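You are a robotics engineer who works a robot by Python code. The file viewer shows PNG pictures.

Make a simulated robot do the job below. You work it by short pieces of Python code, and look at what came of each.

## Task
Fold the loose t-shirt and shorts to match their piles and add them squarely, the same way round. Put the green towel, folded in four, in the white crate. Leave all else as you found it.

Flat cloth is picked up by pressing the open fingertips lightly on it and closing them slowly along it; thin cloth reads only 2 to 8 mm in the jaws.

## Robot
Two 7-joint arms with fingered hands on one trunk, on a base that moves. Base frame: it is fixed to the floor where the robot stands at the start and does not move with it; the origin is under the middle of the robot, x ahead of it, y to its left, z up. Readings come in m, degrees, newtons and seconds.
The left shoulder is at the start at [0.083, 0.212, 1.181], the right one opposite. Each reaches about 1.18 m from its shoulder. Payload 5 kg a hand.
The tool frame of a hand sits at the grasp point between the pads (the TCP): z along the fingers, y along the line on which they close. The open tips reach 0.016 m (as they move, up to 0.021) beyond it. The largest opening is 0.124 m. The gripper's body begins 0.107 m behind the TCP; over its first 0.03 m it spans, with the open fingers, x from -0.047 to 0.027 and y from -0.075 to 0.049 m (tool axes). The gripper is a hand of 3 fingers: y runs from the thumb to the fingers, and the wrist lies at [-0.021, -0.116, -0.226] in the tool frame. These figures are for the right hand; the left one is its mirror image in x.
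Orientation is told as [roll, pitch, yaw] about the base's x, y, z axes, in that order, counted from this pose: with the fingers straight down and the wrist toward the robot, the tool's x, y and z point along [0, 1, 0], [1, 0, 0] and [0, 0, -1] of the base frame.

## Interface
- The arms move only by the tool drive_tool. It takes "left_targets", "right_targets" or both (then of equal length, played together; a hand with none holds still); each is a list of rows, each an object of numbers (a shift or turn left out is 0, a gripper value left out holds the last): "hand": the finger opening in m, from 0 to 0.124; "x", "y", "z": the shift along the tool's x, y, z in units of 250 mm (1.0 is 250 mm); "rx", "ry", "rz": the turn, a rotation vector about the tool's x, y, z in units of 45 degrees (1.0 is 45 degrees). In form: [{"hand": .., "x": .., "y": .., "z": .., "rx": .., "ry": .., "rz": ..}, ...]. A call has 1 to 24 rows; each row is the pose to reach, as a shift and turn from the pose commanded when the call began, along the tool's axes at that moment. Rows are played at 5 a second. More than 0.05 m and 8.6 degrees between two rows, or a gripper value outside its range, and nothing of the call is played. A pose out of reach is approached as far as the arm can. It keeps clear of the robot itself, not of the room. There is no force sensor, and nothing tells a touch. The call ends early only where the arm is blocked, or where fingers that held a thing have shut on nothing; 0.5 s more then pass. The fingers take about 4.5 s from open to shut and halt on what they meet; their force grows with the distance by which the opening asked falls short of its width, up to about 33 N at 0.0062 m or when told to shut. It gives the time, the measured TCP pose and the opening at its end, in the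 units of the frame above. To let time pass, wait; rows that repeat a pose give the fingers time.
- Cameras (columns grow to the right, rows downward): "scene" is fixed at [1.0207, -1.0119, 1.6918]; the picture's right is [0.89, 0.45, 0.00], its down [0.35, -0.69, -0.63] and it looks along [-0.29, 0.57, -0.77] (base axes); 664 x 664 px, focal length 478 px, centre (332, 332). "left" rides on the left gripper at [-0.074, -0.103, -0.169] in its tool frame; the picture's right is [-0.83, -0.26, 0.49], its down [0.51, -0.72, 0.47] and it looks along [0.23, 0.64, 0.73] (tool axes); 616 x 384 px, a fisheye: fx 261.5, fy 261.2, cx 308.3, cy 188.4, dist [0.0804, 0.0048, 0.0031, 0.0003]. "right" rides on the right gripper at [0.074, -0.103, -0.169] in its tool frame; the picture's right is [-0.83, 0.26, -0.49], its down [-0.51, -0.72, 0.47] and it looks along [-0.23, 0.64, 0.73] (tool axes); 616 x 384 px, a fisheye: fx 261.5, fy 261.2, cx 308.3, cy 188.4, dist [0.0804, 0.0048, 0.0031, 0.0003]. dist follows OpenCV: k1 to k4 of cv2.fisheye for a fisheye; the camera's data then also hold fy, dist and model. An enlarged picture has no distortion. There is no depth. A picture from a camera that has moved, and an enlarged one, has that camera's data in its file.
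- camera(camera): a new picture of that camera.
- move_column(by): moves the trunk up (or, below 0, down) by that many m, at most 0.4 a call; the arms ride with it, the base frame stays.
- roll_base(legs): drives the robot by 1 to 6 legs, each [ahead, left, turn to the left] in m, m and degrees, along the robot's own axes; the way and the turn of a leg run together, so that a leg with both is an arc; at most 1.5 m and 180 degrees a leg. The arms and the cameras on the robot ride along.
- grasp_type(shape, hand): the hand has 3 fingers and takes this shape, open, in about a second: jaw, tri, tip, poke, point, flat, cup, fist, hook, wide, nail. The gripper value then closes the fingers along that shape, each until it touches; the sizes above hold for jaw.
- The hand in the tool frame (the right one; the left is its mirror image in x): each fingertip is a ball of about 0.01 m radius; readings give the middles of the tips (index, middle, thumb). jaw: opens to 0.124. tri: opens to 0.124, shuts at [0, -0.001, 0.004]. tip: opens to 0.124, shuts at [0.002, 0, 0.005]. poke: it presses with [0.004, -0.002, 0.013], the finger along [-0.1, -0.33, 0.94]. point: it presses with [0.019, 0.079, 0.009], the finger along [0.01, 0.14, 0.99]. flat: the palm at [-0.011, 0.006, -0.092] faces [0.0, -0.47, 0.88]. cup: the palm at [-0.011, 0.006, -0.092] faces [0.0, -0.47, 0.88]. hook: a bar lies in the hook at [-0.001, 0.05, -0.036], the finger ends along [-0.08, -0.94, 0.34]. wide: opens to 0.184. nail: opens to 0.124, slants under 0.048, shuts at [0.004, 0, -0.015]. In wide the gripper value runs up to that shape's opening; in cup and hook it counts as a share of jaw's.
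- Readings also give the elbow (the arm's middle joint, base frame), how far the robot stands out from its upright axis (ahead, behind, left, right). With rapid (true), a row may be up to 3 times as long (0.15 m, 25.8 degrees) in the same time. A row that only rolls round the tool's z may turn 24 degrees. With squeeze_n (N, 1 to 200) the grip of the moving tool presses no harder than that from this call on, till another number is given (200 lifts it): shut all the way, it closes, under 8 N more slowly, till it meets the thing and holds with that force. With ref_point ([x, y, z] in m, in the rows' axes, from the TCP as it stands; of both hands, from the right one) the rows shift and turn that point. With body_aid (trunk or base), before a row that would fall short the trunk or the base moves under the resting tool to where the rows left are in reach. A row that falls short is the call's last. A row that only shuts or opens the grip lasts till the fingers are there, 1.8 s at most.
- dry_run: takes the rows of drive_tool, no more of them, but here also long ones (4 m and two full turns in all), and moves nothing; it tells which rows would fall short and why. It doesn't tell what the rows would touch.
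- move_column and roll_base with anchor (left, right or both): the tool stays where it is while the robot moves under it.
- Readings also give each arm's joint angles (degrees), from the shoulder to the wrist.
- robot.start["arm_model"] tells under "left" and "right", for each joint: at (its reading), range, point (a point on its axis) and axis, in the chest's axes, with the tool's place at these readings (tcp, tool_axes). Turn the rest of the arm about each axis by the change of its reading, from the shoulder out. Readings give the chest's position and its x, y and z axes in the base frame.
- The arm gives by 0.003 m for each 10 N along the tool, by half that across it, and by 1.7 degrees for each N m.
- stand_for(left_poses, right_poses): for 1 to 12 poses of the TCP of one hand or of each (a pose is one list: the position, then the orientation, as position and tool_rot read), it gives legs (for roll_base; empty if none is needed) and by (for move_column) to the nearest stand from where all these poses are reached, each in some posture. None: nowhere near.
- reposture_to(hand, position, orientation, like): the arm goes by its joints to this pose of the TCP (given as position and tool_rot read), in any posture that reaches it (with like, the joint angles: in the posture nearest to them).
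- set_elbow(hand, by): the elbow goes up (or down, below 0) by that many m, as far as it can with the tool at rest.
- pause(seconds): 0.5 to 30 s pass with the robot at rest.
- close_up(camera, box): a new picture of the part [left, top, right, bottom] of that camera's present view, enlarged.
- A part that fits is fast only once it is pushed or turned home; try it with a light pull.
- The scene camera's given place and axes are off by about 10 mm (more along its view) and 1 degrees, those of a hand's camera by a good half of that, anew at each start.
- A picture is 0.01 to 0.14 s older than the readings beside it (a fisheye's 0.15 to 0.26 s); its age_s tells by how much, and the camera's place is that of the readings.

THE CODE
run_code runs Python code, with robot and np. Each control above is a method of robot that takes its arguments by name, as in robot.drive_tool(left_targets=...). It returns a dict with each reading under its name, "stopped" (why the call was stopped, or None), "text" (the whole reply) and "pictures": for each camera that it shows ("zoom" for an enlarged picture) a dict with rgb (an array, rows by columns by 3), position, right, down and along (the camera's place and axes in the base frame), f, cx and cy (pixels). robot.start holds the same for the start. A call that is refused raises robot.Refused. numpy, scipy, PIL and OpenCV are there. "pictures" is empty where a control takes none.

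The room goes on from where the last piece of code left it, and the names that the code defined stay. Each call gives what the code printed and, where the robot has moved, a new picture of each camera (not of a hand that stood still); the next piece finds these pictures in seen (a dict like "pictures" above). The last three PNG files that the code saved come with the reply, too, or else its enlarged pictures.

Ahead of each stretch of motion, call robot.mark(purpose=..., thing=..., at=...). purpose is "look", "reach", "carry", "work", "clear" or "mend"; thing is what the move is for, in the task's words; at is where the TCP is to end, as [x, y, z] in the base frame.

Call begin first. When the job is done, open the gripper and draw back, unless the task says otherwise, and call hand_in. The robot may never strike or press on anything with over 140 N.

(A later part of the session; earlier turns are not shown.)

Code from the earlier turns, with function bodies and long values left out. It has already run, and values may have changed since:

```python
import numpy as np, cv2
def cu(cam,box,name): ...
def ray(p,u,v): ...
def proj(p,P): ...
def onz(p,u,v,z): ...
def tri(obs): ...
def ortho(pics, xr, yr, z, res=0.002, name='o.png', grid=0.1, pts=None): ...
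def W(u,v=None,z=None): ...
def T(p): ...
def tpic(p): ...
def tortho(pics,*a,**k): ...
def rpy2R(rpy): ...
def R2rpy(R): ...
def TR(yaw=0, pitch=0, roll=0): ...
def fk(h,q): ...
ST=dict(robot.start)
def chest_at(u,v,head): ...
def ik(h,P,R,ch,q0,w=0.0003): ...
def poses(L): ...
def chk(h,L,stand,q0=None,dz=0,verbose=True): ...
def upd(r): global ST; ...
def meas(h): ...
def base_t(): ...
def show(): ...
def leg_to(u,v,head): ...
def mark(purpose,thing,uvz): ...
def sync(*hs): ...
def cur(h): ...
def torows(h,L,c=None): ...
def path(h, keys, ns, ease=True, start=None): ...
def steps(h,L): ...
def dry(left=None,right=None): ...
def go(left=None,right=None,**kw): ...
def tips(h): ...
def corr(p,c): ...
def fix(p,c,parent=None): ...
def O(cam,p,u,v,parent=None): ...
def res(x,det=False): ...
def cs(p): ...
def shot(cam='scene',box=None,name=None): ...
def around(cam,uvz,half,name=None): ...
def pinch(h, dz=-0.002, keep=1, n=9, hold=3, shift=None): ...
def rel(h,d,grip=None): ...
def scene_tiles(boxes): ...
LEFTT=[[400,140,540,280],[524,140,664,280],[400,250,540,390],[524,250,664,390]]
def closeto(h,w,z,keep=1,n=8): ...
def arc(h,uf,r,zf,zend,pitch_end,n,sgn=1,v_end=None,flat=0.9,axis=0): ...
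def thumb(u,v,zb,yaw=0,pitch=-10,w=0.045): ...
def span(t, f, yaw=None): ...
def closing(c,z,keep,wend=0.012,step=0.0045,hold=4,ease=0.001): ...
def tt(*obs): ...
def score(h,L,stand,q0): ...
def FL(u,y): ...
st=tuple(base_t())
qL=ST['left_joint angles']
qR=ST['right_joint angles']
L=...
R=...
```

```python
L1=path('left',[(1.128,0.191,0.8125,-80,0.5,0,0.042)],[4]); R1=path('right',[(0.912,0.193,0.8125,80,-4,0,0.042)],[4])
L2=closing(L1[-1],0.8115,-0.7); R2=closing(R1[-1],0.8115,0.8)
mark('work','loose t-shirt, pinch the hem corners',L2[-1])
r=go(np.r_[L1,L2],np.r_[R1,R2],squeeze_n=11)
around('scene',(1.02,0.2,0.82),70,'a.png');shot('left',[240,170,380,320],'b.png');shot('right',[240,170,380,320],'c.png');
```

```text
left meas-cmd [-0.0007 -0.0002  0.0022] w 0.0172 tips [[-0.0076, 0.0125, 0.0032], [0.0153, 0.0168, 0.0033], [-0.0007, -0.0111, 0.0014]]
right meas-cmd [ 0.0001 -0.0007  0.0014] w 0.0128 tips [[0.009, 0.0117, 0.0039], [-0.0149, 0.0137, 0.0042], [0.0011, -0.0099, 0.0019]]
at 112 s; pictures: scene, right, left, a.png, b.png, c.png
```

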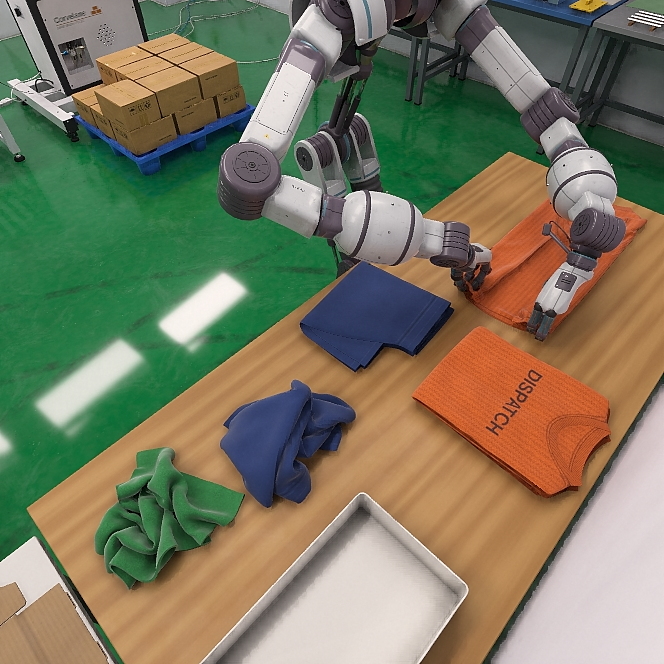

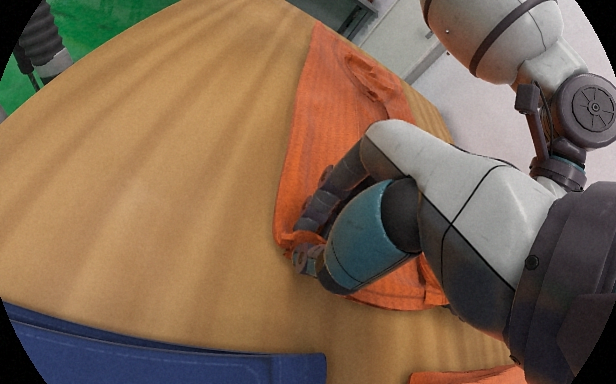

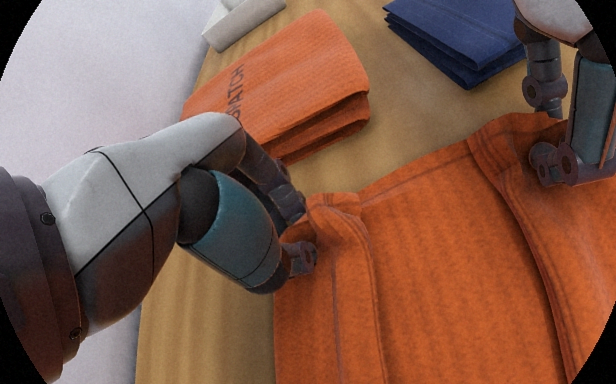

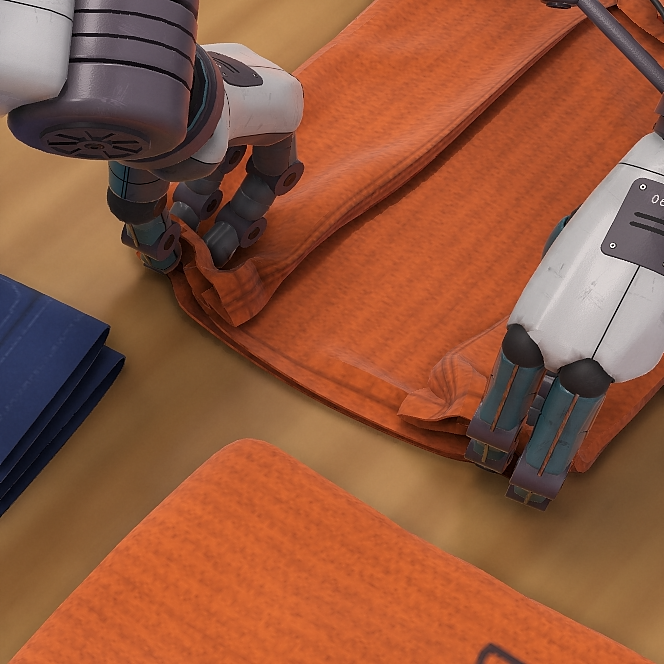

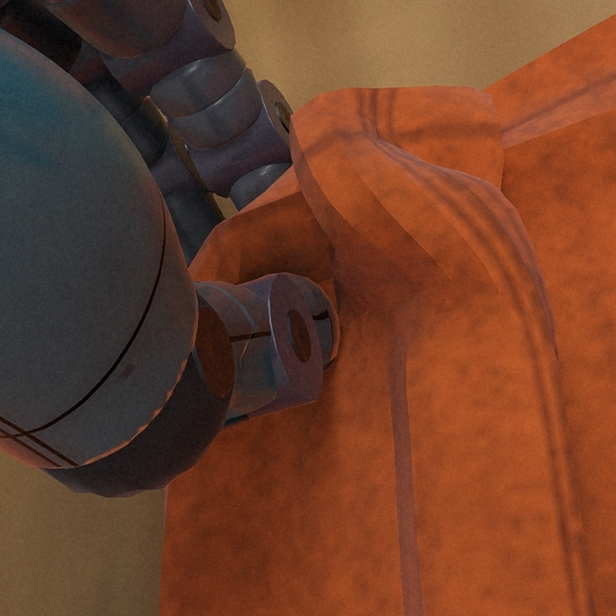

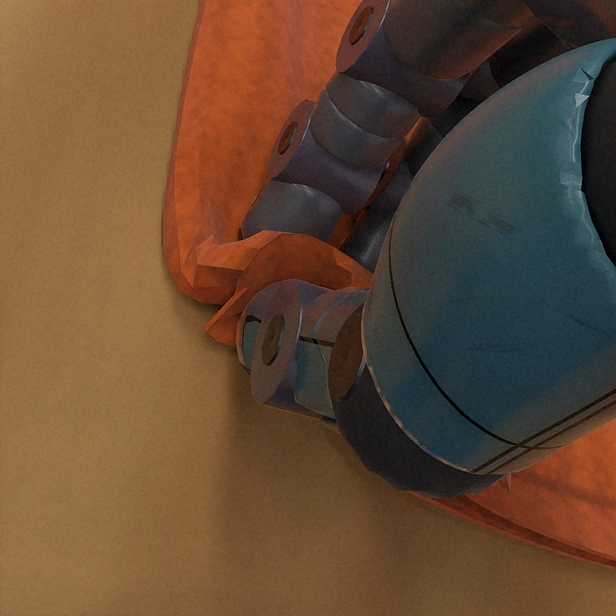

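```python
L=path('left',[(1.127,0.225,0.89,-80,-3,0,0)],[6]); R=path('right',[(0.913,0.228,0.89,80,0,0,0)],[6])
mark('work','loose t-shirt, fold the hem up to the collar',(1.127,0.785,0.845))
r=go(L,R)
around('scene',(1.02,0.25,0.85),75,'a.png');
```

```text
left meas-cmd [-0.0011 -0.0006  0.0003] w 0.0122 tips [[-0.0079, 0.013, 0.004], [0.0145, 0.0142, 0.004], [0.0003, -0.0116, 0.0019]]
right meas-cmd [-0.0001 -0.0008 -0.0001] w 0.0126 tips [[0.009, 0.0117, 0.0039], [-0.0144, 0.0128, 0.0039], [0.0009, -0.0099, 0.001]]
at 114 s; pictures: scene, right, left, a.png
```

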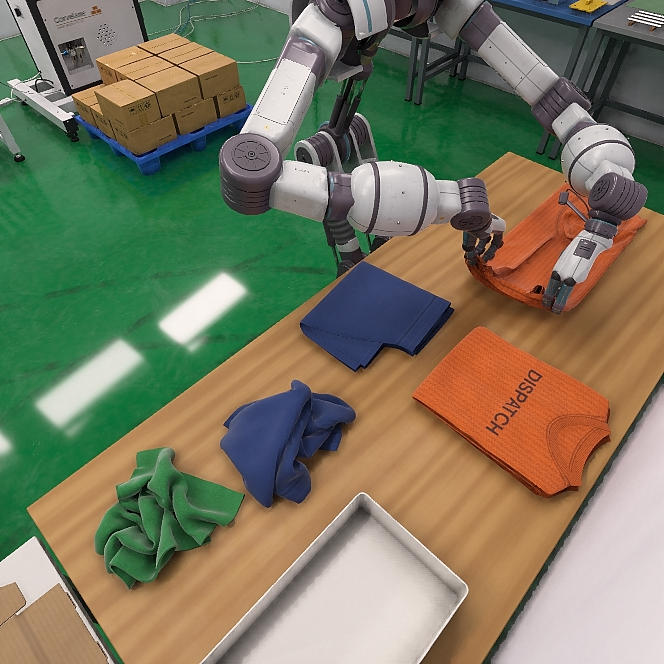

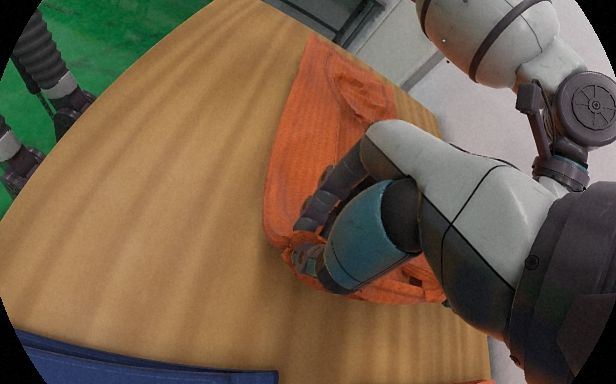

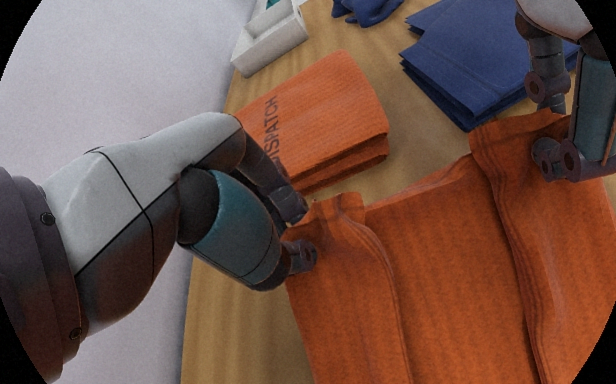

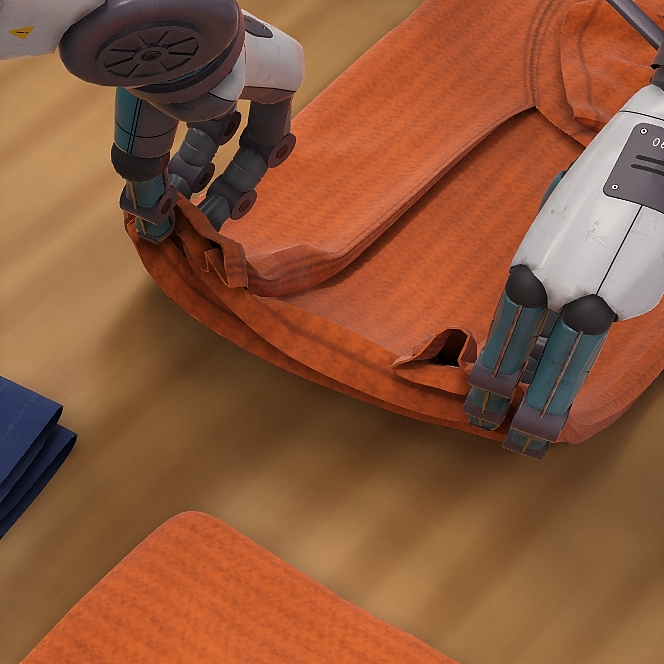

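```python
shot('left',[200,0,400,110],'c.png')
L=path('left',[(1.131,0.34,1.0,-80,-8,0,0),(1.134,0.51,1.05,-82,-15,0,0),(1.135,0.68,0.985,-84,-23,0,0),(1.134,0.785,0.85,-85,-32,0,0)],[6,5,5,8])
R=path('right',[(0.909,0.34,1.0,80,6,0,0),(0.906,0.51,1.05,82,14,0,0),(0.905,0.68,0.985,84,22,0,0),(0.906,0.787,0.85,85,30,0,0)],[6,5,5,8])
print(steps('left',L)); dry(L,R)
r=go(L,R,squeeze_n=10); show()
tortho(scene_tiles(LEFTT),(0.8,1.3),(0.4,0.95),0.812,res=0.0007,name='o.png',grid=0.05);
around('scene',(1.02,0.68,0.83),75,'a.png');
```

```text
(np.float64(0.0406317760407774), np.float64(1.7467475431861146))
every row is in reach
left fingertips at the last pose, as now bent (base frame): [[1.302, 0.412, 0.854], [1.324, 0.407, 0.854], [1.314, 0.431, 0.843]]
right fingertips at the last pose, as now bent (base frame): [[1.088, 0.502, 0.841], [1.111, 0.494, 0.84], [1.089, 0.483, 0.855]]
left meas-cmd [-0.0001 -0.0007  0.0007] w 0.0113 tips [[-0.0079, 0.0124, 0.0043], [0.0145, 0.0142, 0.004], [-0.0008, -0.0112, 0.0013]]
right meas-cmd [-0.0011 -0.0014  0.0005] w 0.0078 tips [[0.0081, 0.011, 0.0039], [-0.0159, 0.0121, 0.0043], [0.0009, -0.0109, 0.0009]]
left uvz [1.1339 0.7843 0.8507] yaw,pitch,roll [-85.5 -32.    0.2] w 0.0113 q [ 67  40 -38  47 122 -88 -98] elb [0.71 0.93 1.06]
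right uvz [0.9049 0.7856 0.8505] yaw,pitch,roll [85.1 30.  -0. ] w 0.0078 q [ 91 -13 -93  69  72 -78  -1] elb [0.85 0.36 1.16]
base [0.3629 0.4261 0.5   ] chest [0.3961 0.4296 1.3154] t 119.6
at 120 s; pictures: scene, right, left, c.png, o.png, a.png
```

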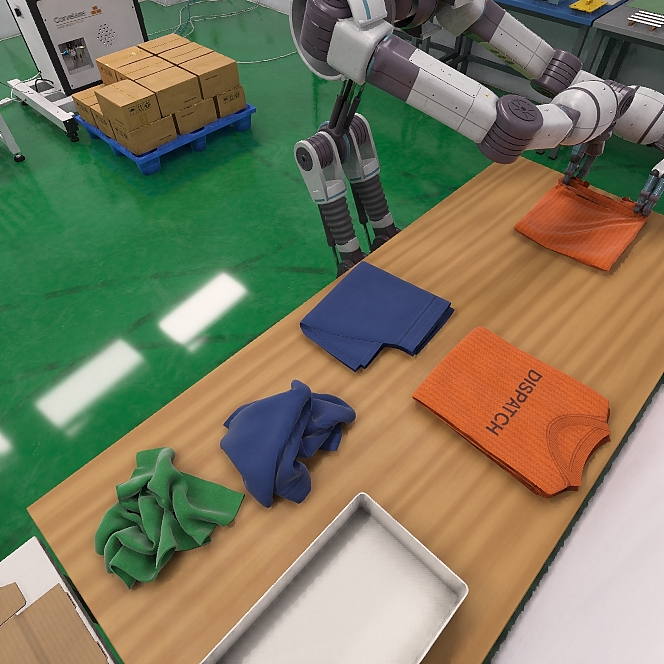

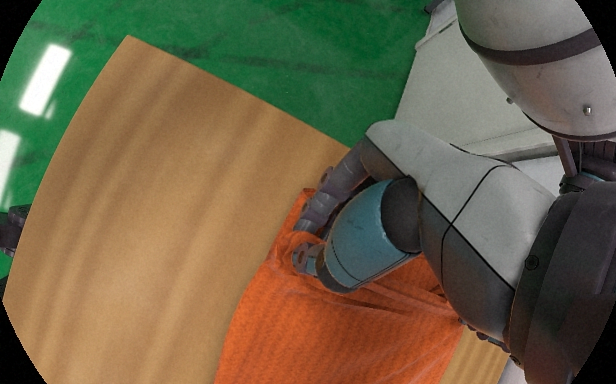

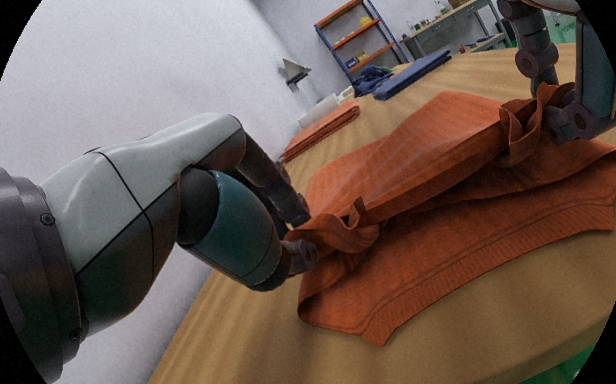

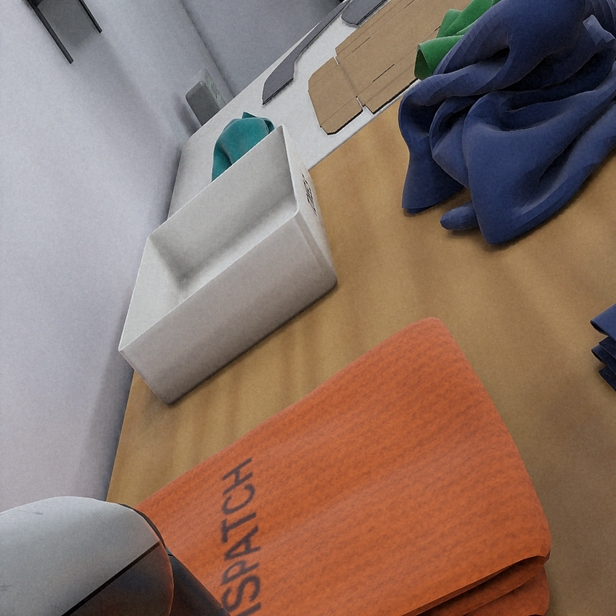

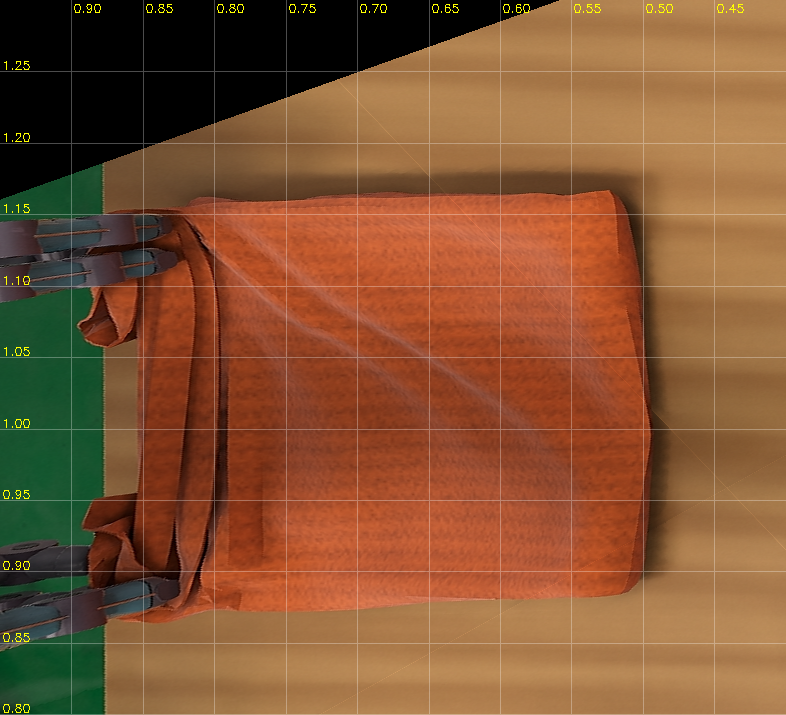

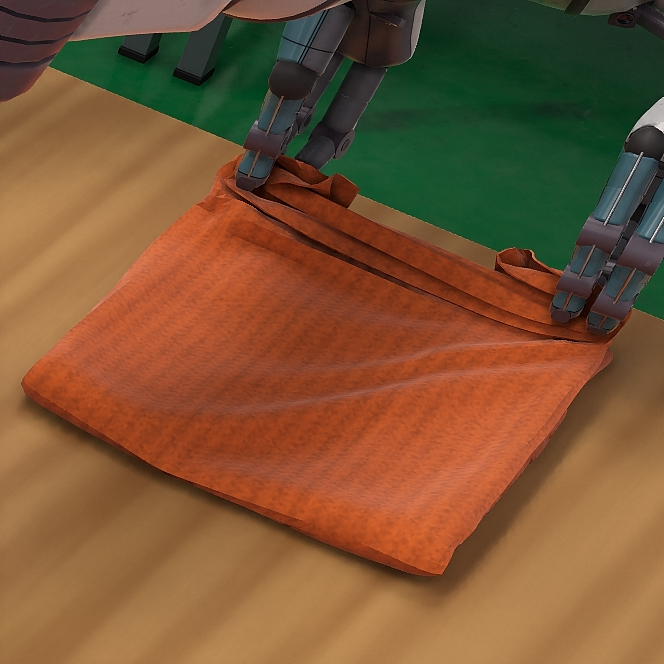

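```python
L=path('left',[(1.134,0.785,0.842,-85,-32,0,0),(1.134,0.80,0.848,-85,-25,0,0.04),(1.13,0.80,0.885,-83,-15,0,0.045),thumb(1.09,0.76,0.865,-80)],[2,6,3,5])
R=path('right',[(0.906,0.789,0.842,85,30,0,0),(0.906,0.805,0.852,85,20,0,0.04),(0.91,0.81,0.885,83,5,0,0.045),thumb(0.945,0.76,0.865,80)],[2,6,3,5])
for A in (L,R): A[2:,6]=np.minimum(0.045,0.016+0.006*np.arange(14))
dry(L,R)
mark('clear','loose t-shirt, let go of the hem',L[-1])
r=go(L,R)
a=around('scene',(1.02,0.74,0.83),60,'a.png');b=shot('left',[280,100,560,380],'b.png')
tortho([shot('left'),b],(0.85,1.2),(0.6,0.92),0.822,res=0.0005,name='ol.png',grid=0.05);
```

```text
every row is in reach
left fingertips at the last pose, as now bent (base frame): [[1.25, 0.369, 0.882], [1.272, 0.364, 0.883], [1.259, 0.391, 0.88]]
right fingertips at the last pose, as now bent (base frame): [[1.136, 0.496, 0.883], [1.157, 0.486, 0.883], [1.132, 0.473, 0.881]]
left meas-cmd [-0.0002 -0.0004  0.0009] w 0.043 tips [[-0.0091, 0.0321, 0.0044], [0.016, 0.0316, 0.0048], [-0.0004, -0.0328, 0.0037]]
right meas-cmd [-0.0013 -0.0011  0.0004] w 0.0424 tips [[0.0088, 0.0319, 0.0052], [-0.0159, 0.0312, 0.0054], [-0.0008, -0.0334, 0.0024]]
at 123 s; pictures: scene, right, left, a.png, b.png, ol.png
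```

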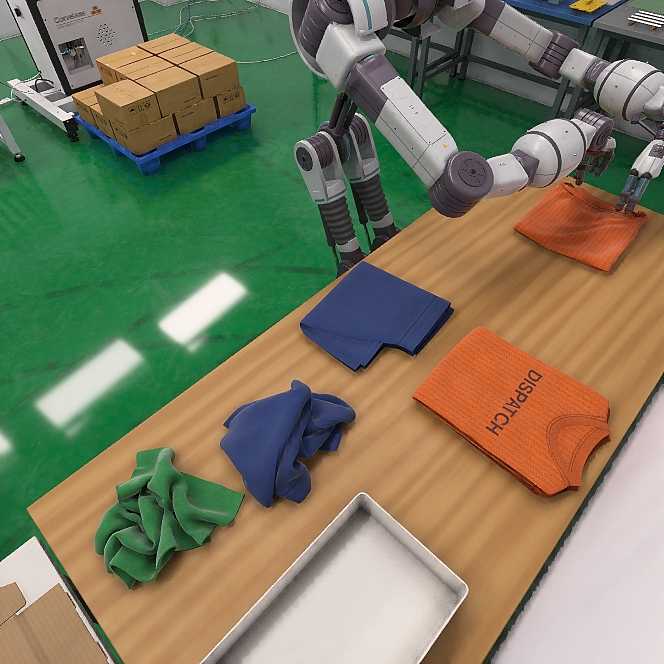

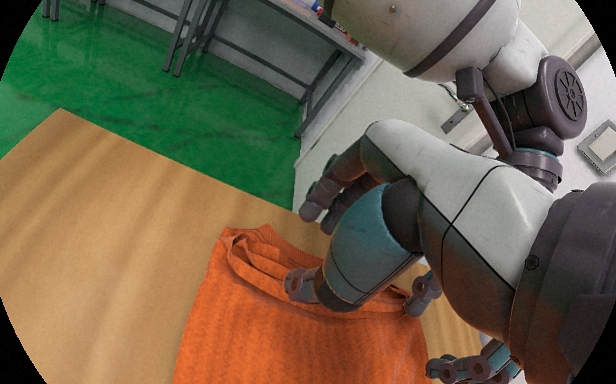

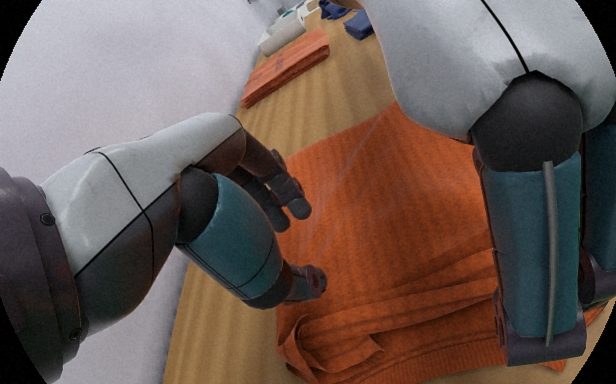

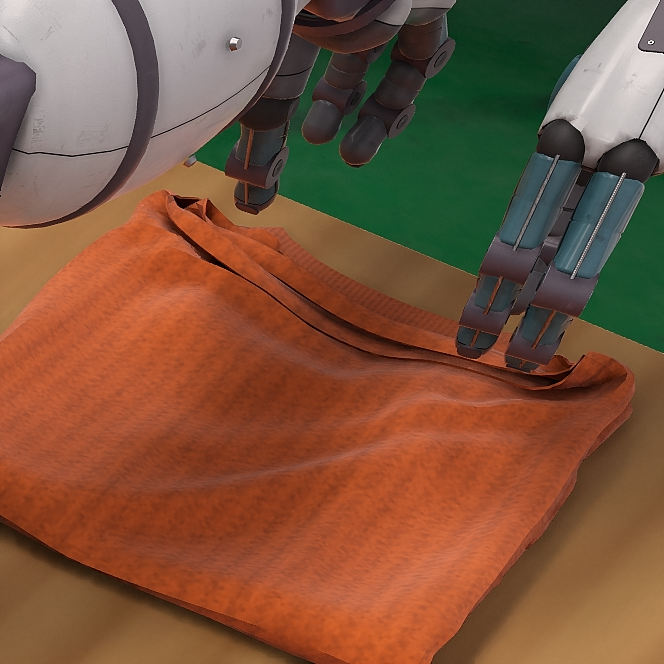

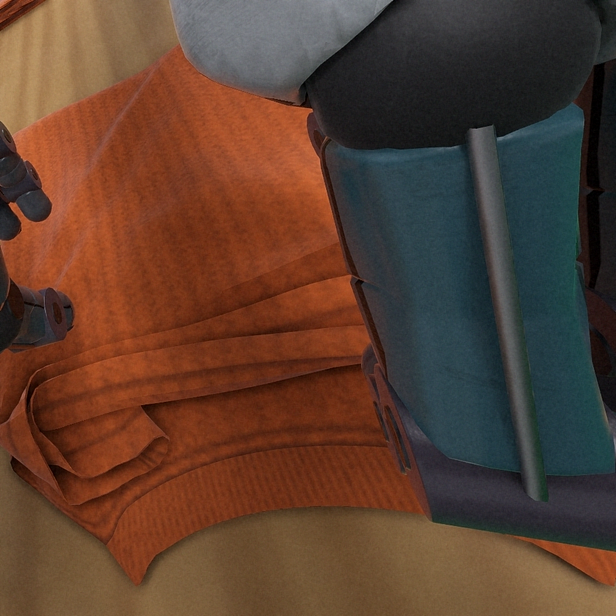

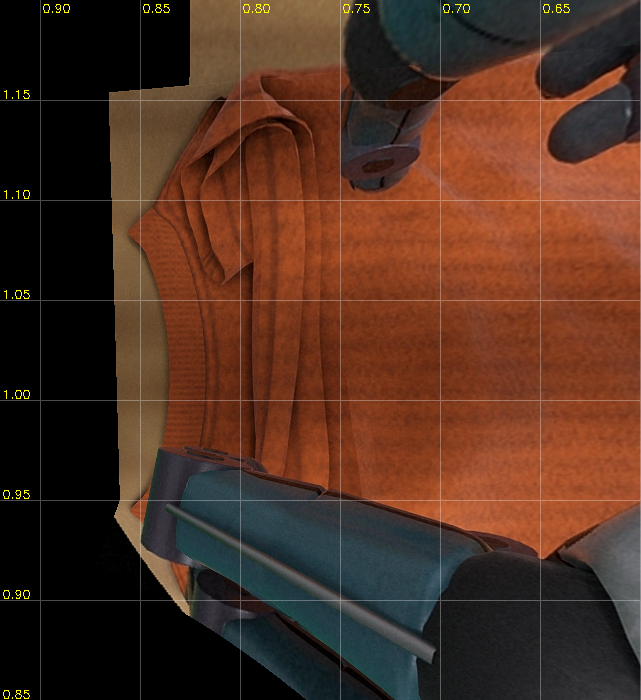

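```python
L=path('left',[thumb(1.10,0.768,0.8195,-80),thumb(1.102,0.805,0.817,-80),thumb(1.104,0.845,0.8145,-80),thumb(1.11,0.86,0.86,-80)],[5,4,4,4])
R=path('right',[thumb(0.93,0.768,0.8195,80),thumb(0.928,0.805,0.817,80),thumb(0.926,0.845,0.8145,80),thumb(0.92,0.85,0.86,80)],[5,4,4,4])
dry(L,R)
mark('work','loose t-shirt, smooth the hem',L[-1])
r=go(L,R)
a=around('scene',(1.02,0.70,0.83),70,'a.png');b=shot('left',[250,60,560,370],'b.png')
tortho(scene_tiles(LEFTT),(0.8,1.3),(0.4,0.95),0.815,res=0.0007,name='o.png',grid=0.05);
```

```text
every row is in reach
left fingertips at the last pose, as now bent (base frame): [[1.295, 0.439, 0.88], [1.319, 0.436, 0.88], [1.311, 0.502, 0.87]]
right fingertips at the last pose, as now bent (base frame): [[1.146, 0.608, 0.88], [1.168, 0.597, 0.88], [1.126, 0.546, 0.871]]
left meas-cmd [-0.      0.0003  0.0006] w 0.043 tips [[-0.0091, 0.0321, 0.0044], [0.016, 0.0316, 0.0048], [-0.0004, -0.0328, 0.0037]]
right meas-cmd [-0.002  -0.0013  0.    ] w 0.0445 tips [[0.0088, 0.0319, 0.0052], [-0.0159, 0.0312, 0.0054], [-0.0001, -0.0341, 0.003]]
at 127 s; pictures: scene, right, left, a.png, b.png, o.png
```

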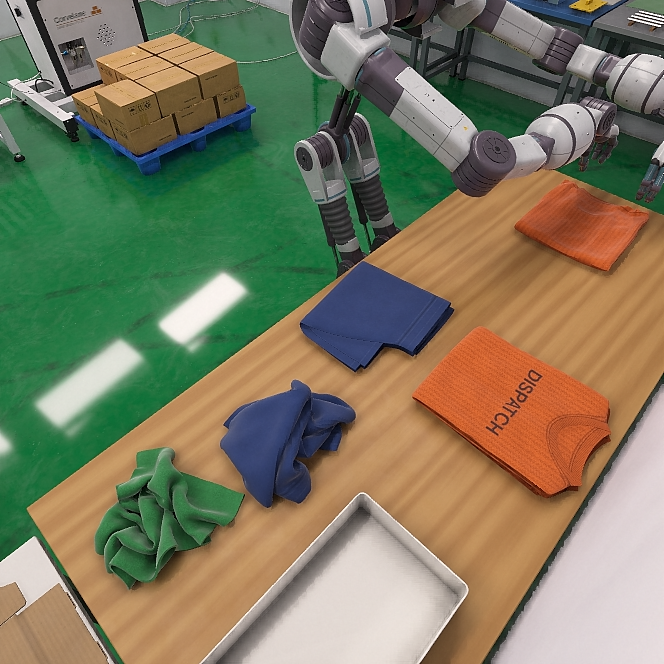

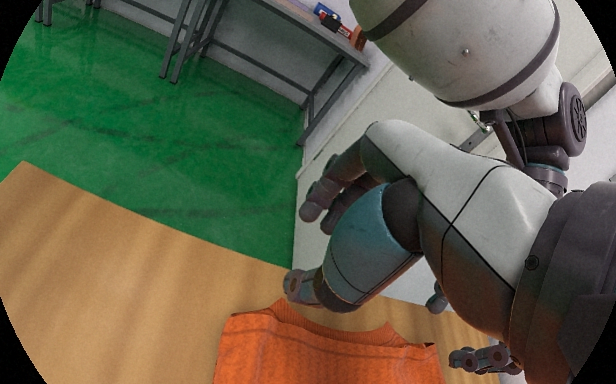

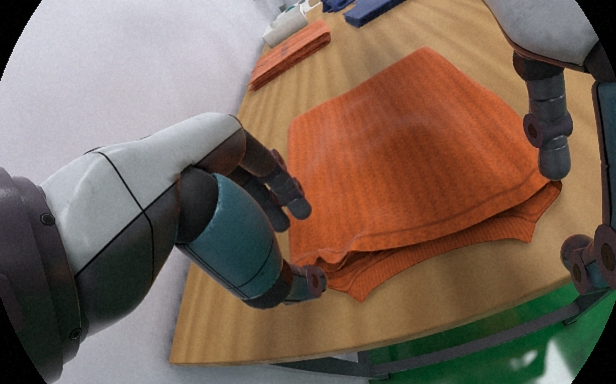

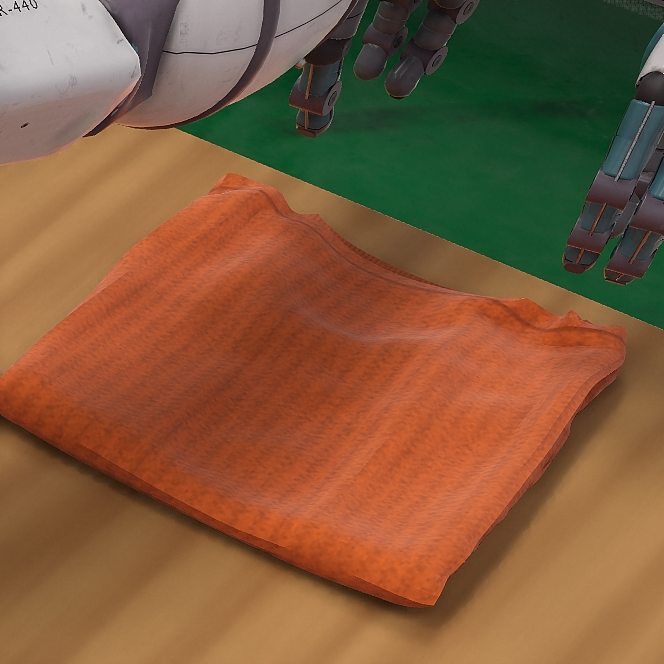

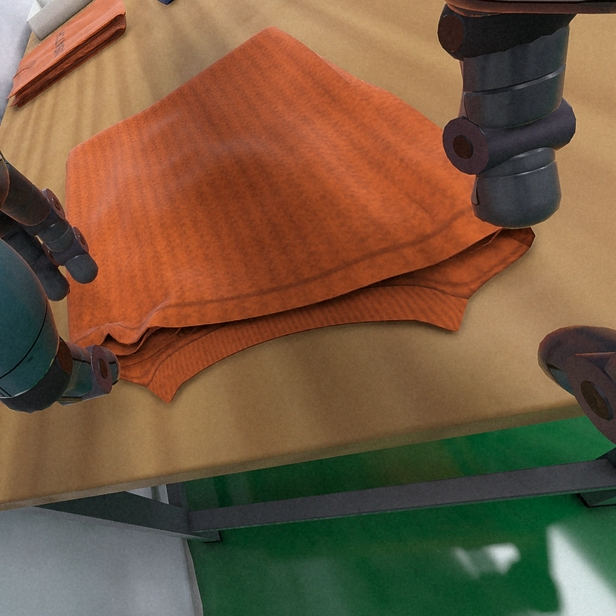

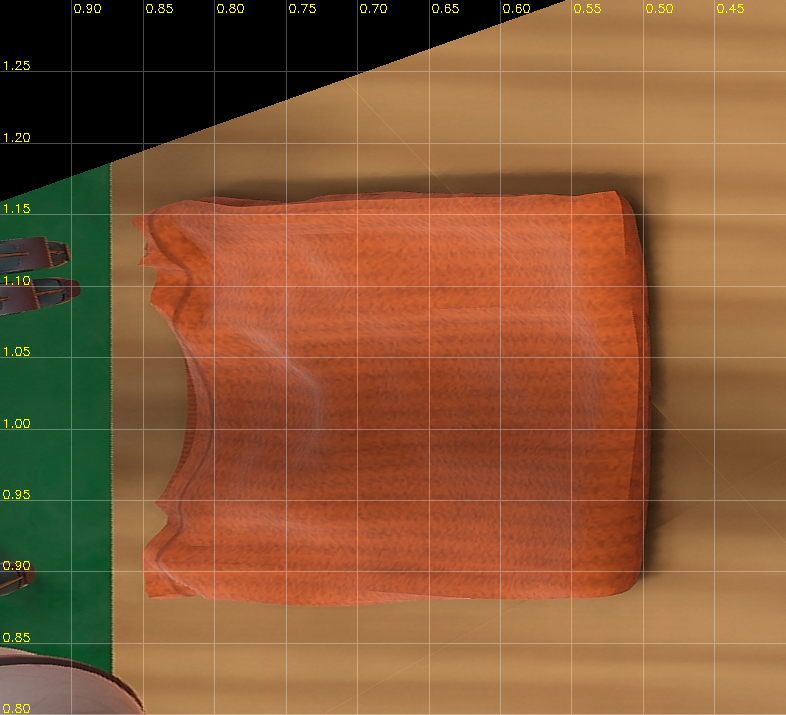

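```python
qL=[75,40,-60,90,50,-65,20]; qR=[65,30,-65,100,20,-80,80]
def PK(u,y): return [(u,0.52,0.88,y,5,0),(u,0.52,0.812,y,8,0),(u,0.6,0.95,y+5,0,0)]
for st in [(0.36,0.43,0),(0.33,0.7,-25),(0.33,0.8,-35),(0.36,0.9,-40),(0.36,1.0,-45),(0.4,1.0,-50),(0.42,1.1,-55),(0.3,0.9,-35),(0.25,0.75,-20)]:
    print(st,score('left',PK(1.135,-95),st,qL),score('right',PK(0.915,-80),st,qR))
def PL(v,y): return [(1.2,v,1.2,y,-30,0),(1.31,v,1.19,y,-30,0),(1.2,v,1.08,y,-35,0),(1.04,v,0.86,y,-40,0)]
for st in [(0.3,-0.03,0),(0.36,-0.03,0),(0.25,-0.03,0)]:
    print(st,score('left',PL(0.08,-5),st,qL),score('right',PL(-0.14,10),st,qR))
```

```text
(0.36, 0.43, 0) (np.float64(0.0), 31, 70, 78) (np.float64(0.005), 2, 94, 101)
(0.33, 0.7, -25) (np.float64(0.0), 43, 72, 87) (np.float64(0.0), 2, 99, 103)
(0.33, 0.8, -35) (np.float64(0.0), 46, 70, 88) (np.float64(0.0), 2, 94, 102)
(0.36, 0.9, -40) (np.float64(0.0), 48, 69, 89) (np.float64(0.0), 2, 95, 106)
(0.36, 1.0, -45) (np.float64(0.0), 49, 58, 83) (np.float64(0.0), 2, 87, 101)
(0.4, 1.0, -50) (np.float64(0.0), 51, 70, 92) (np.float64(0.0), 2, 91, 105)
(0.42, 1.1, -55) (np.float64(0.0), 52, 61, 87) (np.float64(0.0), 5, 83, 100)
(0.3, 0.9, -35) (np.float64(0.0), 45, 50, 74) (np.float64(0.0), 2, 88, 98)
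(0.25, 0.75, -20) (np.float64(0.0), 35, 38, 63) (np.float64(0.0), 2, 90, 95)
(0.3, -0.03, 0) (np.float64(0.0), 32, 80, 111) (np.float64(0.0), 32, 80, 111)
(0.36, -0.03, 0) (np.float64(0.0), 25, 92, 118) (np.float64(0.0), 25, 92, 118)
(0.25, -0.03, 0) (np.float64(0.0), 38, 69, 105) (np.float64(0.0), 39, 68, 104)
at 127 s; pictures: none, as the robot has not moved
```

```python
for st in [(0.30,0.75,-25),(0.33,0.85,-38),(0.36,1.0,-45)]:
  for y in(-80,-68):
    for q0 in ([65,30,-65,100,20,-80,80],[100,10,-110,100,50,-90,130],[40,0,-40,95,0,-95,60]):
        q,e,a,pts=ik('right',W(0.915,0.52,0.812),TR(y,3,0),chest_at(*st),np.array(q0,float),w=0.001)
        print(st,y,round(e,3),q.round(),T(pts[3]).round(2),T(pts[5]).round(2))
  q,e,a,pts=ik('left',W(1.135,0.52,0.812),TR(-98,3,0),chest_at(*st),np.array(qL,float),w=0.001); print('L',q.round(),T(pts[3]).round(2),T(pts[5]).round(2))
show()
```

```text
(0.3, 0.75, -25) -80 0.0 [  77.   15.  -82.   95.   31. -113.  127.] [0.58 0.29 1.05] [0.88 0.62 1.04]
(0.3, 0.75, -25) -80 0.0 [  98.   13. -108.   95.   55.  -98.  143.] [0.65 0.27 1.2 ] [0.88 0.62 1.04]
(0.3, 0.75, -25) -80 0.0 [  41.   -8.  -34.   95.  -32. -113.   76.] [0.47 0.53 0.88] [0.88 0.62 1.04]
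(0.3, 0.75, -25) -68 0.0 [  63.   14.  -66.   99.   11. -113.  102.] [0.53 0.32 0.97] [0.86 0.61 1.04]
(0.3, 0.75, -25) -68 0.0 [ 100.   15. -110.   99.   51.  -93.  135.] [0.64 0.26 1.21] [0.86 0.61 1.04]
(0.3, 0.75, -25) -68 0.0 [  44.   -0.  -41.   99.  -20. -111.   74.] [0.47 0.47 0.88] [0.86 0.61 1.04]
L [ 74.  26. -51.  60.  79. -69. -55.] [0.85 0.93 1.06] [1.17 0.62 1.04]
(0.33, 0.85, -38) -80 0.0 [  65.    9.  -67.   93.   11. -112.  102.] [0.49 0.41 0.98] [0.88 0.62 1.04]
(0.33, 0.85, -38) -80 0.0 [  99.   10. -109.   93.   51.  -93.  134.] [0.58 0.33 1.2 ] [0.88 0.62 1.04]
(0.33, 0.85, -38) -80 0.0 [  46.   -4.  -43.   93.  -21. -110.   76.] [0.46 0.56 0.89] [0.88 0.62 1.04]
(0.33, 0.85, -38) -68 0.0 [  66.   12.  -70.   96.   12. -106.   94.] [0.48 0.38 0.98] [0.86 0.61 1.04]
(0.33, 0.85, -38) -68 0.0 [ 101.   11. -112.   96.   48.  -87.  126.] [0.57 0.31 1.22] [0.86 0.61 1.04]
(0.33, 0.85, -38) -68 0.0 [  46.   -1.  -44.   96.  -16. -105.   68.] [0.45 0.54 0.89] [0.86 0.61 1.04]
L [ 71.  35. -50.  68.  79. -64. -44.] [0.92 0.98 1.07] [1.17 0.62 1.04]
(0.36, 1.0, -45) -80 0.0 [  68.   13.  -67.   89.   15. -102.   93.] [0.45 0.5  1.  ] [0.88 0.62 1.04]
(0.36, 1.0, -45) -80 0.0 [ 101.   14. -111.   89.   50.  -83.  122.] [0.52 0.42 1.22] [0.88 0.62 1.04]
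(0.36, 1.0, -45) -80 0.0 [  51.   -0.  -40.   89.  -14. -102.   68.] [0.45 0.64 0.91] [0.88 0.62 1.04]
(0.36, 1.0, -45) -68 0.0 [ 69.  17. -68.  92.  17. -95.  84.] [0.43 0.48 1.01] [0.86 0.61 1.04]
(0.36, 1.0, -45) -68 0.0 [ 103.   16. -113.   92.   47.  -76.  114.] [0.51 0.41 1.23] [0.86 0.61 1.04]
(0.36, 1.0, -45) -68 0.0 [ 50.   3. -41.  92.  -8. -97.  60.] [0.44 0.63 0.91] [0.86 0.61 1.04]
L [ 74.  30. -52.  59.  75. -61. -39.] [0.95 1.01 1.07] [1.17 0.62 1.04]
left uvz [1.1155 0.8289 0.8798] yaw,pitch,roll [-80.1 -10.    0.2] w 0.043 q [ 67  50 -43  67 108 -78 -80] elb [0.67 0.99 1.11]
right uvz [0.9235 0.8801 0.8792] yaw,pitch,roll [ 80.  -10.1  -0.1] w 0.0445 q [ 83  -4 -87  81  58 -43   6] elb [0.84 0.29 1.1 ]
base [0.3629 0.4261 0.5   ] chest [0.396  0.4298 1.3161] t 127.0
at 127 s; pictures: none, as the robot has not moved
```

```python
mark('reach','folded t-shirt, its fold corners',(1.135,0.52,0.86))
r=upd(robot.roll_base(legs=[leg_to(0.31,0.79,-30)])); sync(); show()
L=path('left',[(1.17,0.66,0.89,-103,-4,0,0.045),(1.14,0.525,0.875,-97,3,0,0.045)],[10,14])
R=path('right',[(0.94,0.74,0.93,-10,-5,0,0.045),(0.915,0.525,0.875,-78,3,0,0.045)],[11,13])
print(steps('left',L),steps('right',R)); dry(L,R)
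```

```text
left uvz [1.1592 0.7582 0.8799] yaw,pitch,roll [-110.6   -9.9    0.2] w 0.043 q [ 67  50 -43  67 108 -78 -80] elb [0.86 1.13 1.11]
right uvz [1.0211 0.8996 0.8793] yaw,pitch,roll [ 49.6 -10.1  -0.1] w 0.0445 q [ 83  -4 -87  80  59 -43   6] elb [0.65 0.43 1.1 ]
base [  0.3112   0.7934 -30.    ] chest [0.3366 0.7788 1.3164] t 130.8
(np.float64(0.013218841222501892), np.float64(1.2831635829187262)) (np.float64(0.02291845724373721), np.float64(7.231312605231832))
every row is in reach
left fingertips at the last pose, as now bent (base frame): [[1.222, 0.148, 0.868], [1.245, 0.138, 0.868], [1.257, 0.204, 0.873]]
right fingertips at the last pose, as now bent (base frame): [[1.035, 0.206, 0.869], [1.01, 0.208, 0.869], [1.031, 0.272, 0.874]]
at 131 s; pictures: scene, right, left
```

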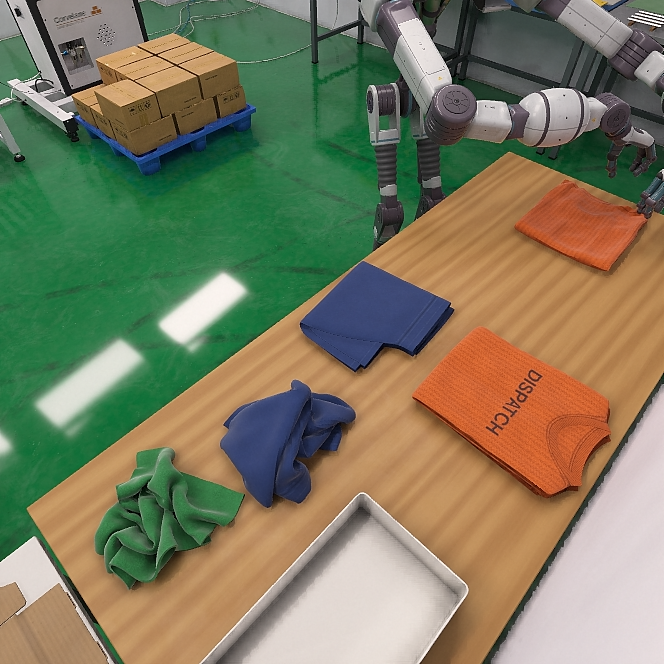

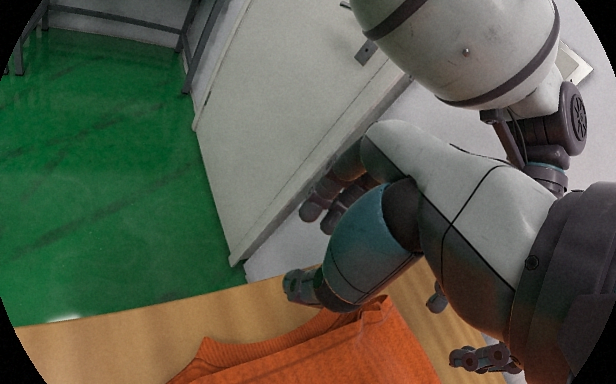

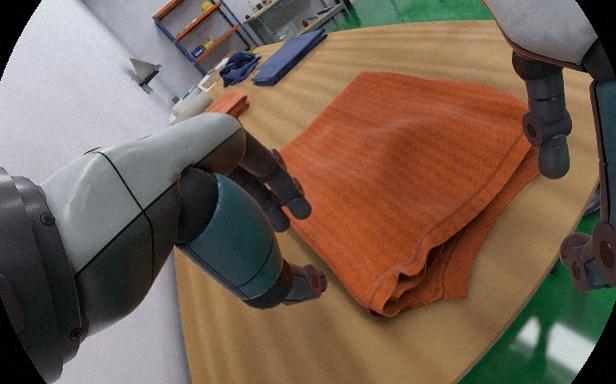

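```python
def chest_now(): return np.array(ST['chest position']),np.array(ST['chest axes']).T
def spheres(h,P,R,elb=None,w=0.045):
    m=1 if h=='right' else -1
    S=[((0,w/2+0.01,0.004),0.02),((0,-w/2-0.01,0.004),0.012),((-0.004*m,0.055,-0.03),0.025),((-0.004*m,0.035,-0.085),0.032),((0,-0.055,-0.06),0.02),((-0.008*m,-0.01,-0.115),0.04),((-0.012*m,-0.055,-0.15),0.045),((-0.021*m,-0.116,-0.226),0.06),((0.074*m,-0.103,-0.169),0.022),((0.05*m,-0.09,-0.16),0.012)]
    out=[(P+R@np.array(c),r) for c,r in S]
    if elb is not None:
        wr=out[7][0]
        for s_,r in((0.25,0.065),(0.4,0.078),(0.55,0.065),(0.75,0.055),(1,0.07)): out.append((wr+(elb-wr)*s_,r))
    return out
def clear(L=None,R=None,every=2):
    n=len(L if L is not None else R); q={h:np.array(ST[h+'_joint angles'],float) for h in('left','right')}; best=(9,); wall=(0,); low=(9,)
    for i in list(range(0,n,every))+[n-1]:
        S={}
        for h,A in(('left',L),('right',R)):
            a=cur(h) if A is None else A[i]
            q[h],e,_,pts=ik(h,W(*a[:3]),TR(*a[3:6]),chest_now(),q[h],w=0.001); S[h]=spheres(h,W(*a[:3]),TR(*a[3:6]),pts[3],a[6])
            for j,(c,r_) in enumerate(S[h]):
                wall=max(wall,(round(T(c)[0]+r_,3),h,i,j))
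                if j>=4: low=min(low,(round(c[2]-r_,3),h,i,j))
        for j,(c,r_) in enumerate(S['left']):
            for k,(d,s_) in enumerate(S['right']): best=min(best,(round(np.linalg.norm(c-d)-r_-s_,3),i,j,k))
    print('gap',best,'max u',wall,'lowest body',low)
L=path('left',[(1.19,0.68,0.89,-106,-5,0,0.045),(1.14,0.525,0.875,-97,3,0,0.045)],[11,13])
R=path('right',[(0.91,0.76,0.92,-10,-5,0,0.045),(0.912,0.525,0.875,-78,3,0,0.045)],[11,13])
clear(L,R); print(steps('right',R))
```

```text
gap (np.float64(0.042), 0, 11, 3) max u (np.float64(1.308), 'left', 8, 7) lowest body (np.float64(0.91), 'left', 0, 4)
(np.float64(0.024662375265533356), np.float64(7.231312605231832))
at 131 s; pictures: none, as the robot has not moved
```

```python
r=go(L,R); show()
pl=shot('left',[240,120,440,320]);pr=shot('right',[170,120,370,320])
tortho([shot('left'),pl],(0.8,1.25),(0.4,0.7),0.815,res=0.0006,name='ol.png',grid=0.05,pts=T(tips('left')));
tortho([shot('right'),pr],(0.8,1.25),(0.4,0.7),0.815,res=0.0006,name='or.png',grid=0.05,pts=T(tips('right')));
around('scene',(1.02,0.52,0.83),70,'a.png');
```

```text
left meas-cmd [0.0006 0.0012 0.0001] w 0.043 tips [[-0.0091, 0.0321, 0.0044], [0.016, 0.0316, 0.0048], [-0.0004, -0.0328, 0.0037]]
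right meas-cmd [0.0002 0.0009 0.0001] w 0.0445 tips [[0.0088, 0.0319, 0.0052], [-0.0159, 0.0312, 0.0054], [-0.0001, -0.0341, 0.003]]
left uvz [1.1406 0.5262 0.8751] yaw,pitch,roll [-97.2   2.8  -0.1] w 0.043 q [ 79  32 -56  66  84 -68 -47] elb [0.89 0.97 1.11]
right uvz [0.9122 0.5259 0.8751] yaw,pitch,roll [-77.8   3.1   0. ] w 0.0445 q [  80   15  -80   99   32 -115  120] elb [0.56 0.31 1.08]
base [  0.3112   0.7937 -30.    ] chest [0.3374 0.7797 1.3158] t 136.0
at 136 s; pictures: scene, right, left, ol.png, or.png, a.png
```

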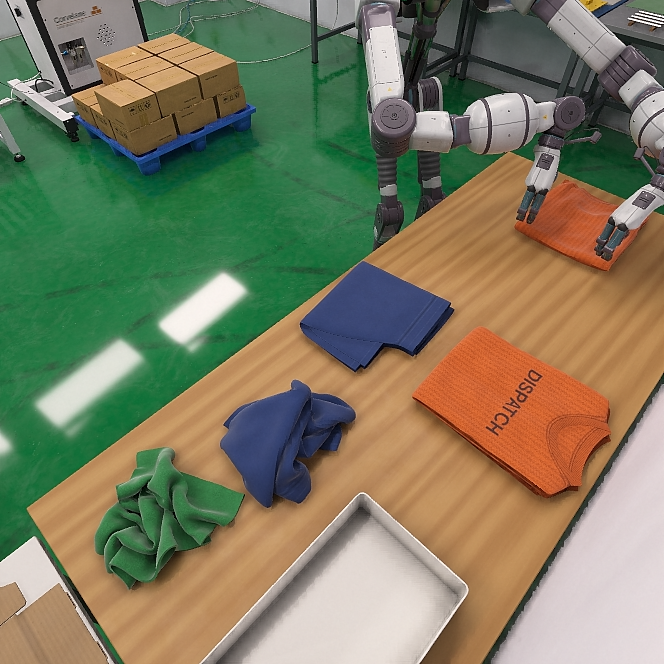

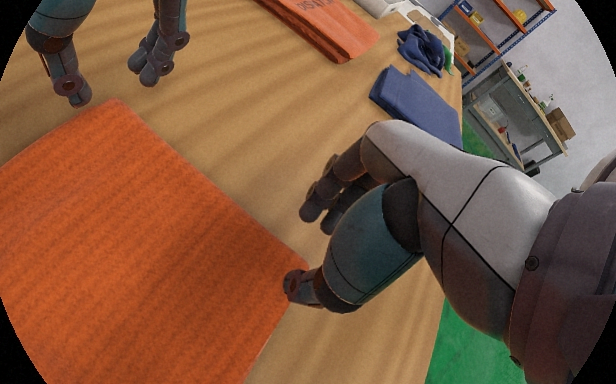

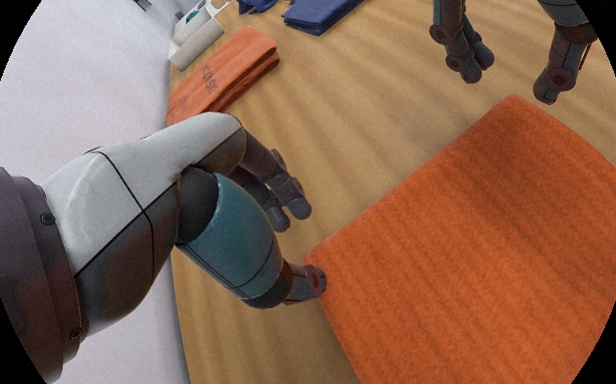

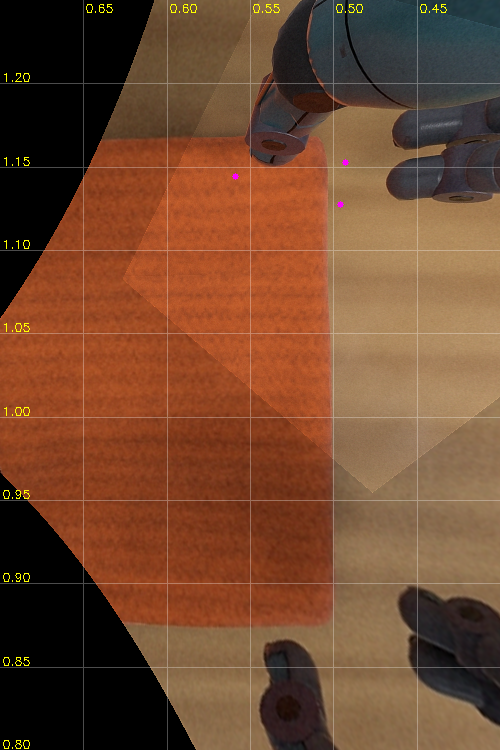

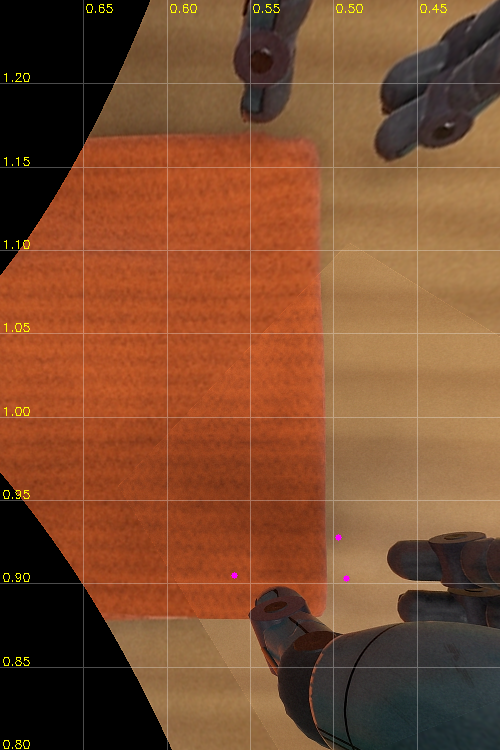

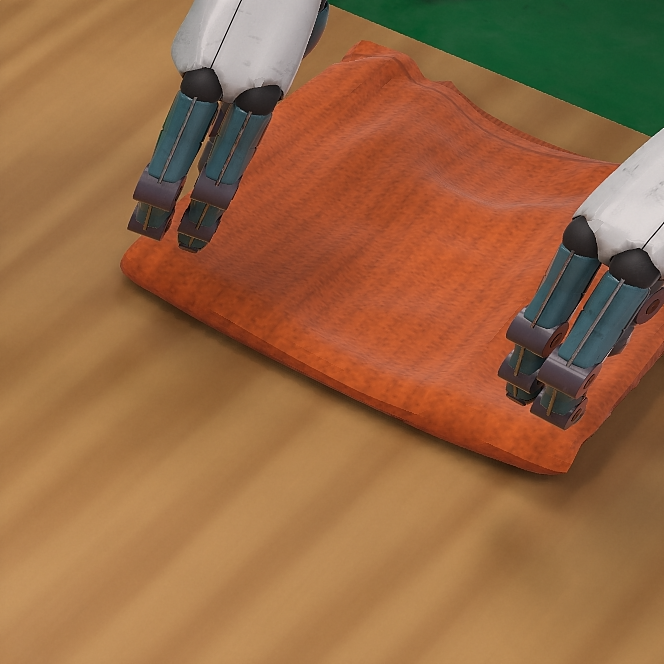

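```python
L1=path('left',[(1.137,0.521,0.816,-95,4,0,0.043)],[6]); R1=path('right',[(0.912,0.521,0.816,-80,4,0,0.043)],[6])
L2=closing(L1[-1],0.8135,-0.9,wend=0.016); R2=closing(R1[-1],0.8135,-0.9,wend=0.016)
L2[:2,2]=[0.815,0.8142];R2[:2,2]=[0.815,0.8142]
dry(np.r_[L1,L2],np.r_[R1,R2])
mark('work','folded t-shirt, pinch the fold',L2[-1])
r=go(np.r_[L1,L2],np.r_[R1,R2],squeeze_n=14); show()
around('scene',(1.02,0.53,0.82),70,'a.png');shot('left',[440,40,600,200],'b.png');shot('right',[30,40,190,200],'c.png');
```

```text
every row is in reach
left fingertips at the last pose, as now bent (base frame): [[1.225, 0.158, 0.807], [1.248, 0.149, 0.807], [1.257, 0.215, 0.813]]
right fingertips at the last pose, as now bent (base frame): [[1.031, 0.218, 0.808], [1.006, 0.221, 0.808], [1.03, 0.284, 0.814]]
left meas-cmd [-0.0002  0.0001  0.0029] w 0.0153 tips [[-0.0093, 0.0141, 0.0042], [0.0148, 0.0148, 0.0044], [-0.0016, -0.0103, 0.0004]]
right meas-cmd [0.0003 0.0008 0.0027] w 0.0006 tips [[0.0087, 0.0054, 0.0046], [-0.0151, 0.0052, 0.0051], [-0.0006, -0.0198, 0.0041]]
left uvz [1.1381 0.5358 0.8174] yaw,pitch,roll [-95.1   4.    0.2] w 0.0153 q [ 76  32 -57  64  82 -64 -47] elb [0.88 0.97 1.09]
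right uvz [0.9097 0.5364 0.8172] yaw,pitch,roll [-79.8   4.    0.1] w 0.0006 q [  81   14  -87   95   36 -109  127] elb [0.57 0.31 1.08]
base [  0.3112   0.7937 -30.    ] chest [0.3361 0.7798 1.3159] t 139.9
at 140 s; pictures: scene, right, left, a.png, b.png, c.png
```

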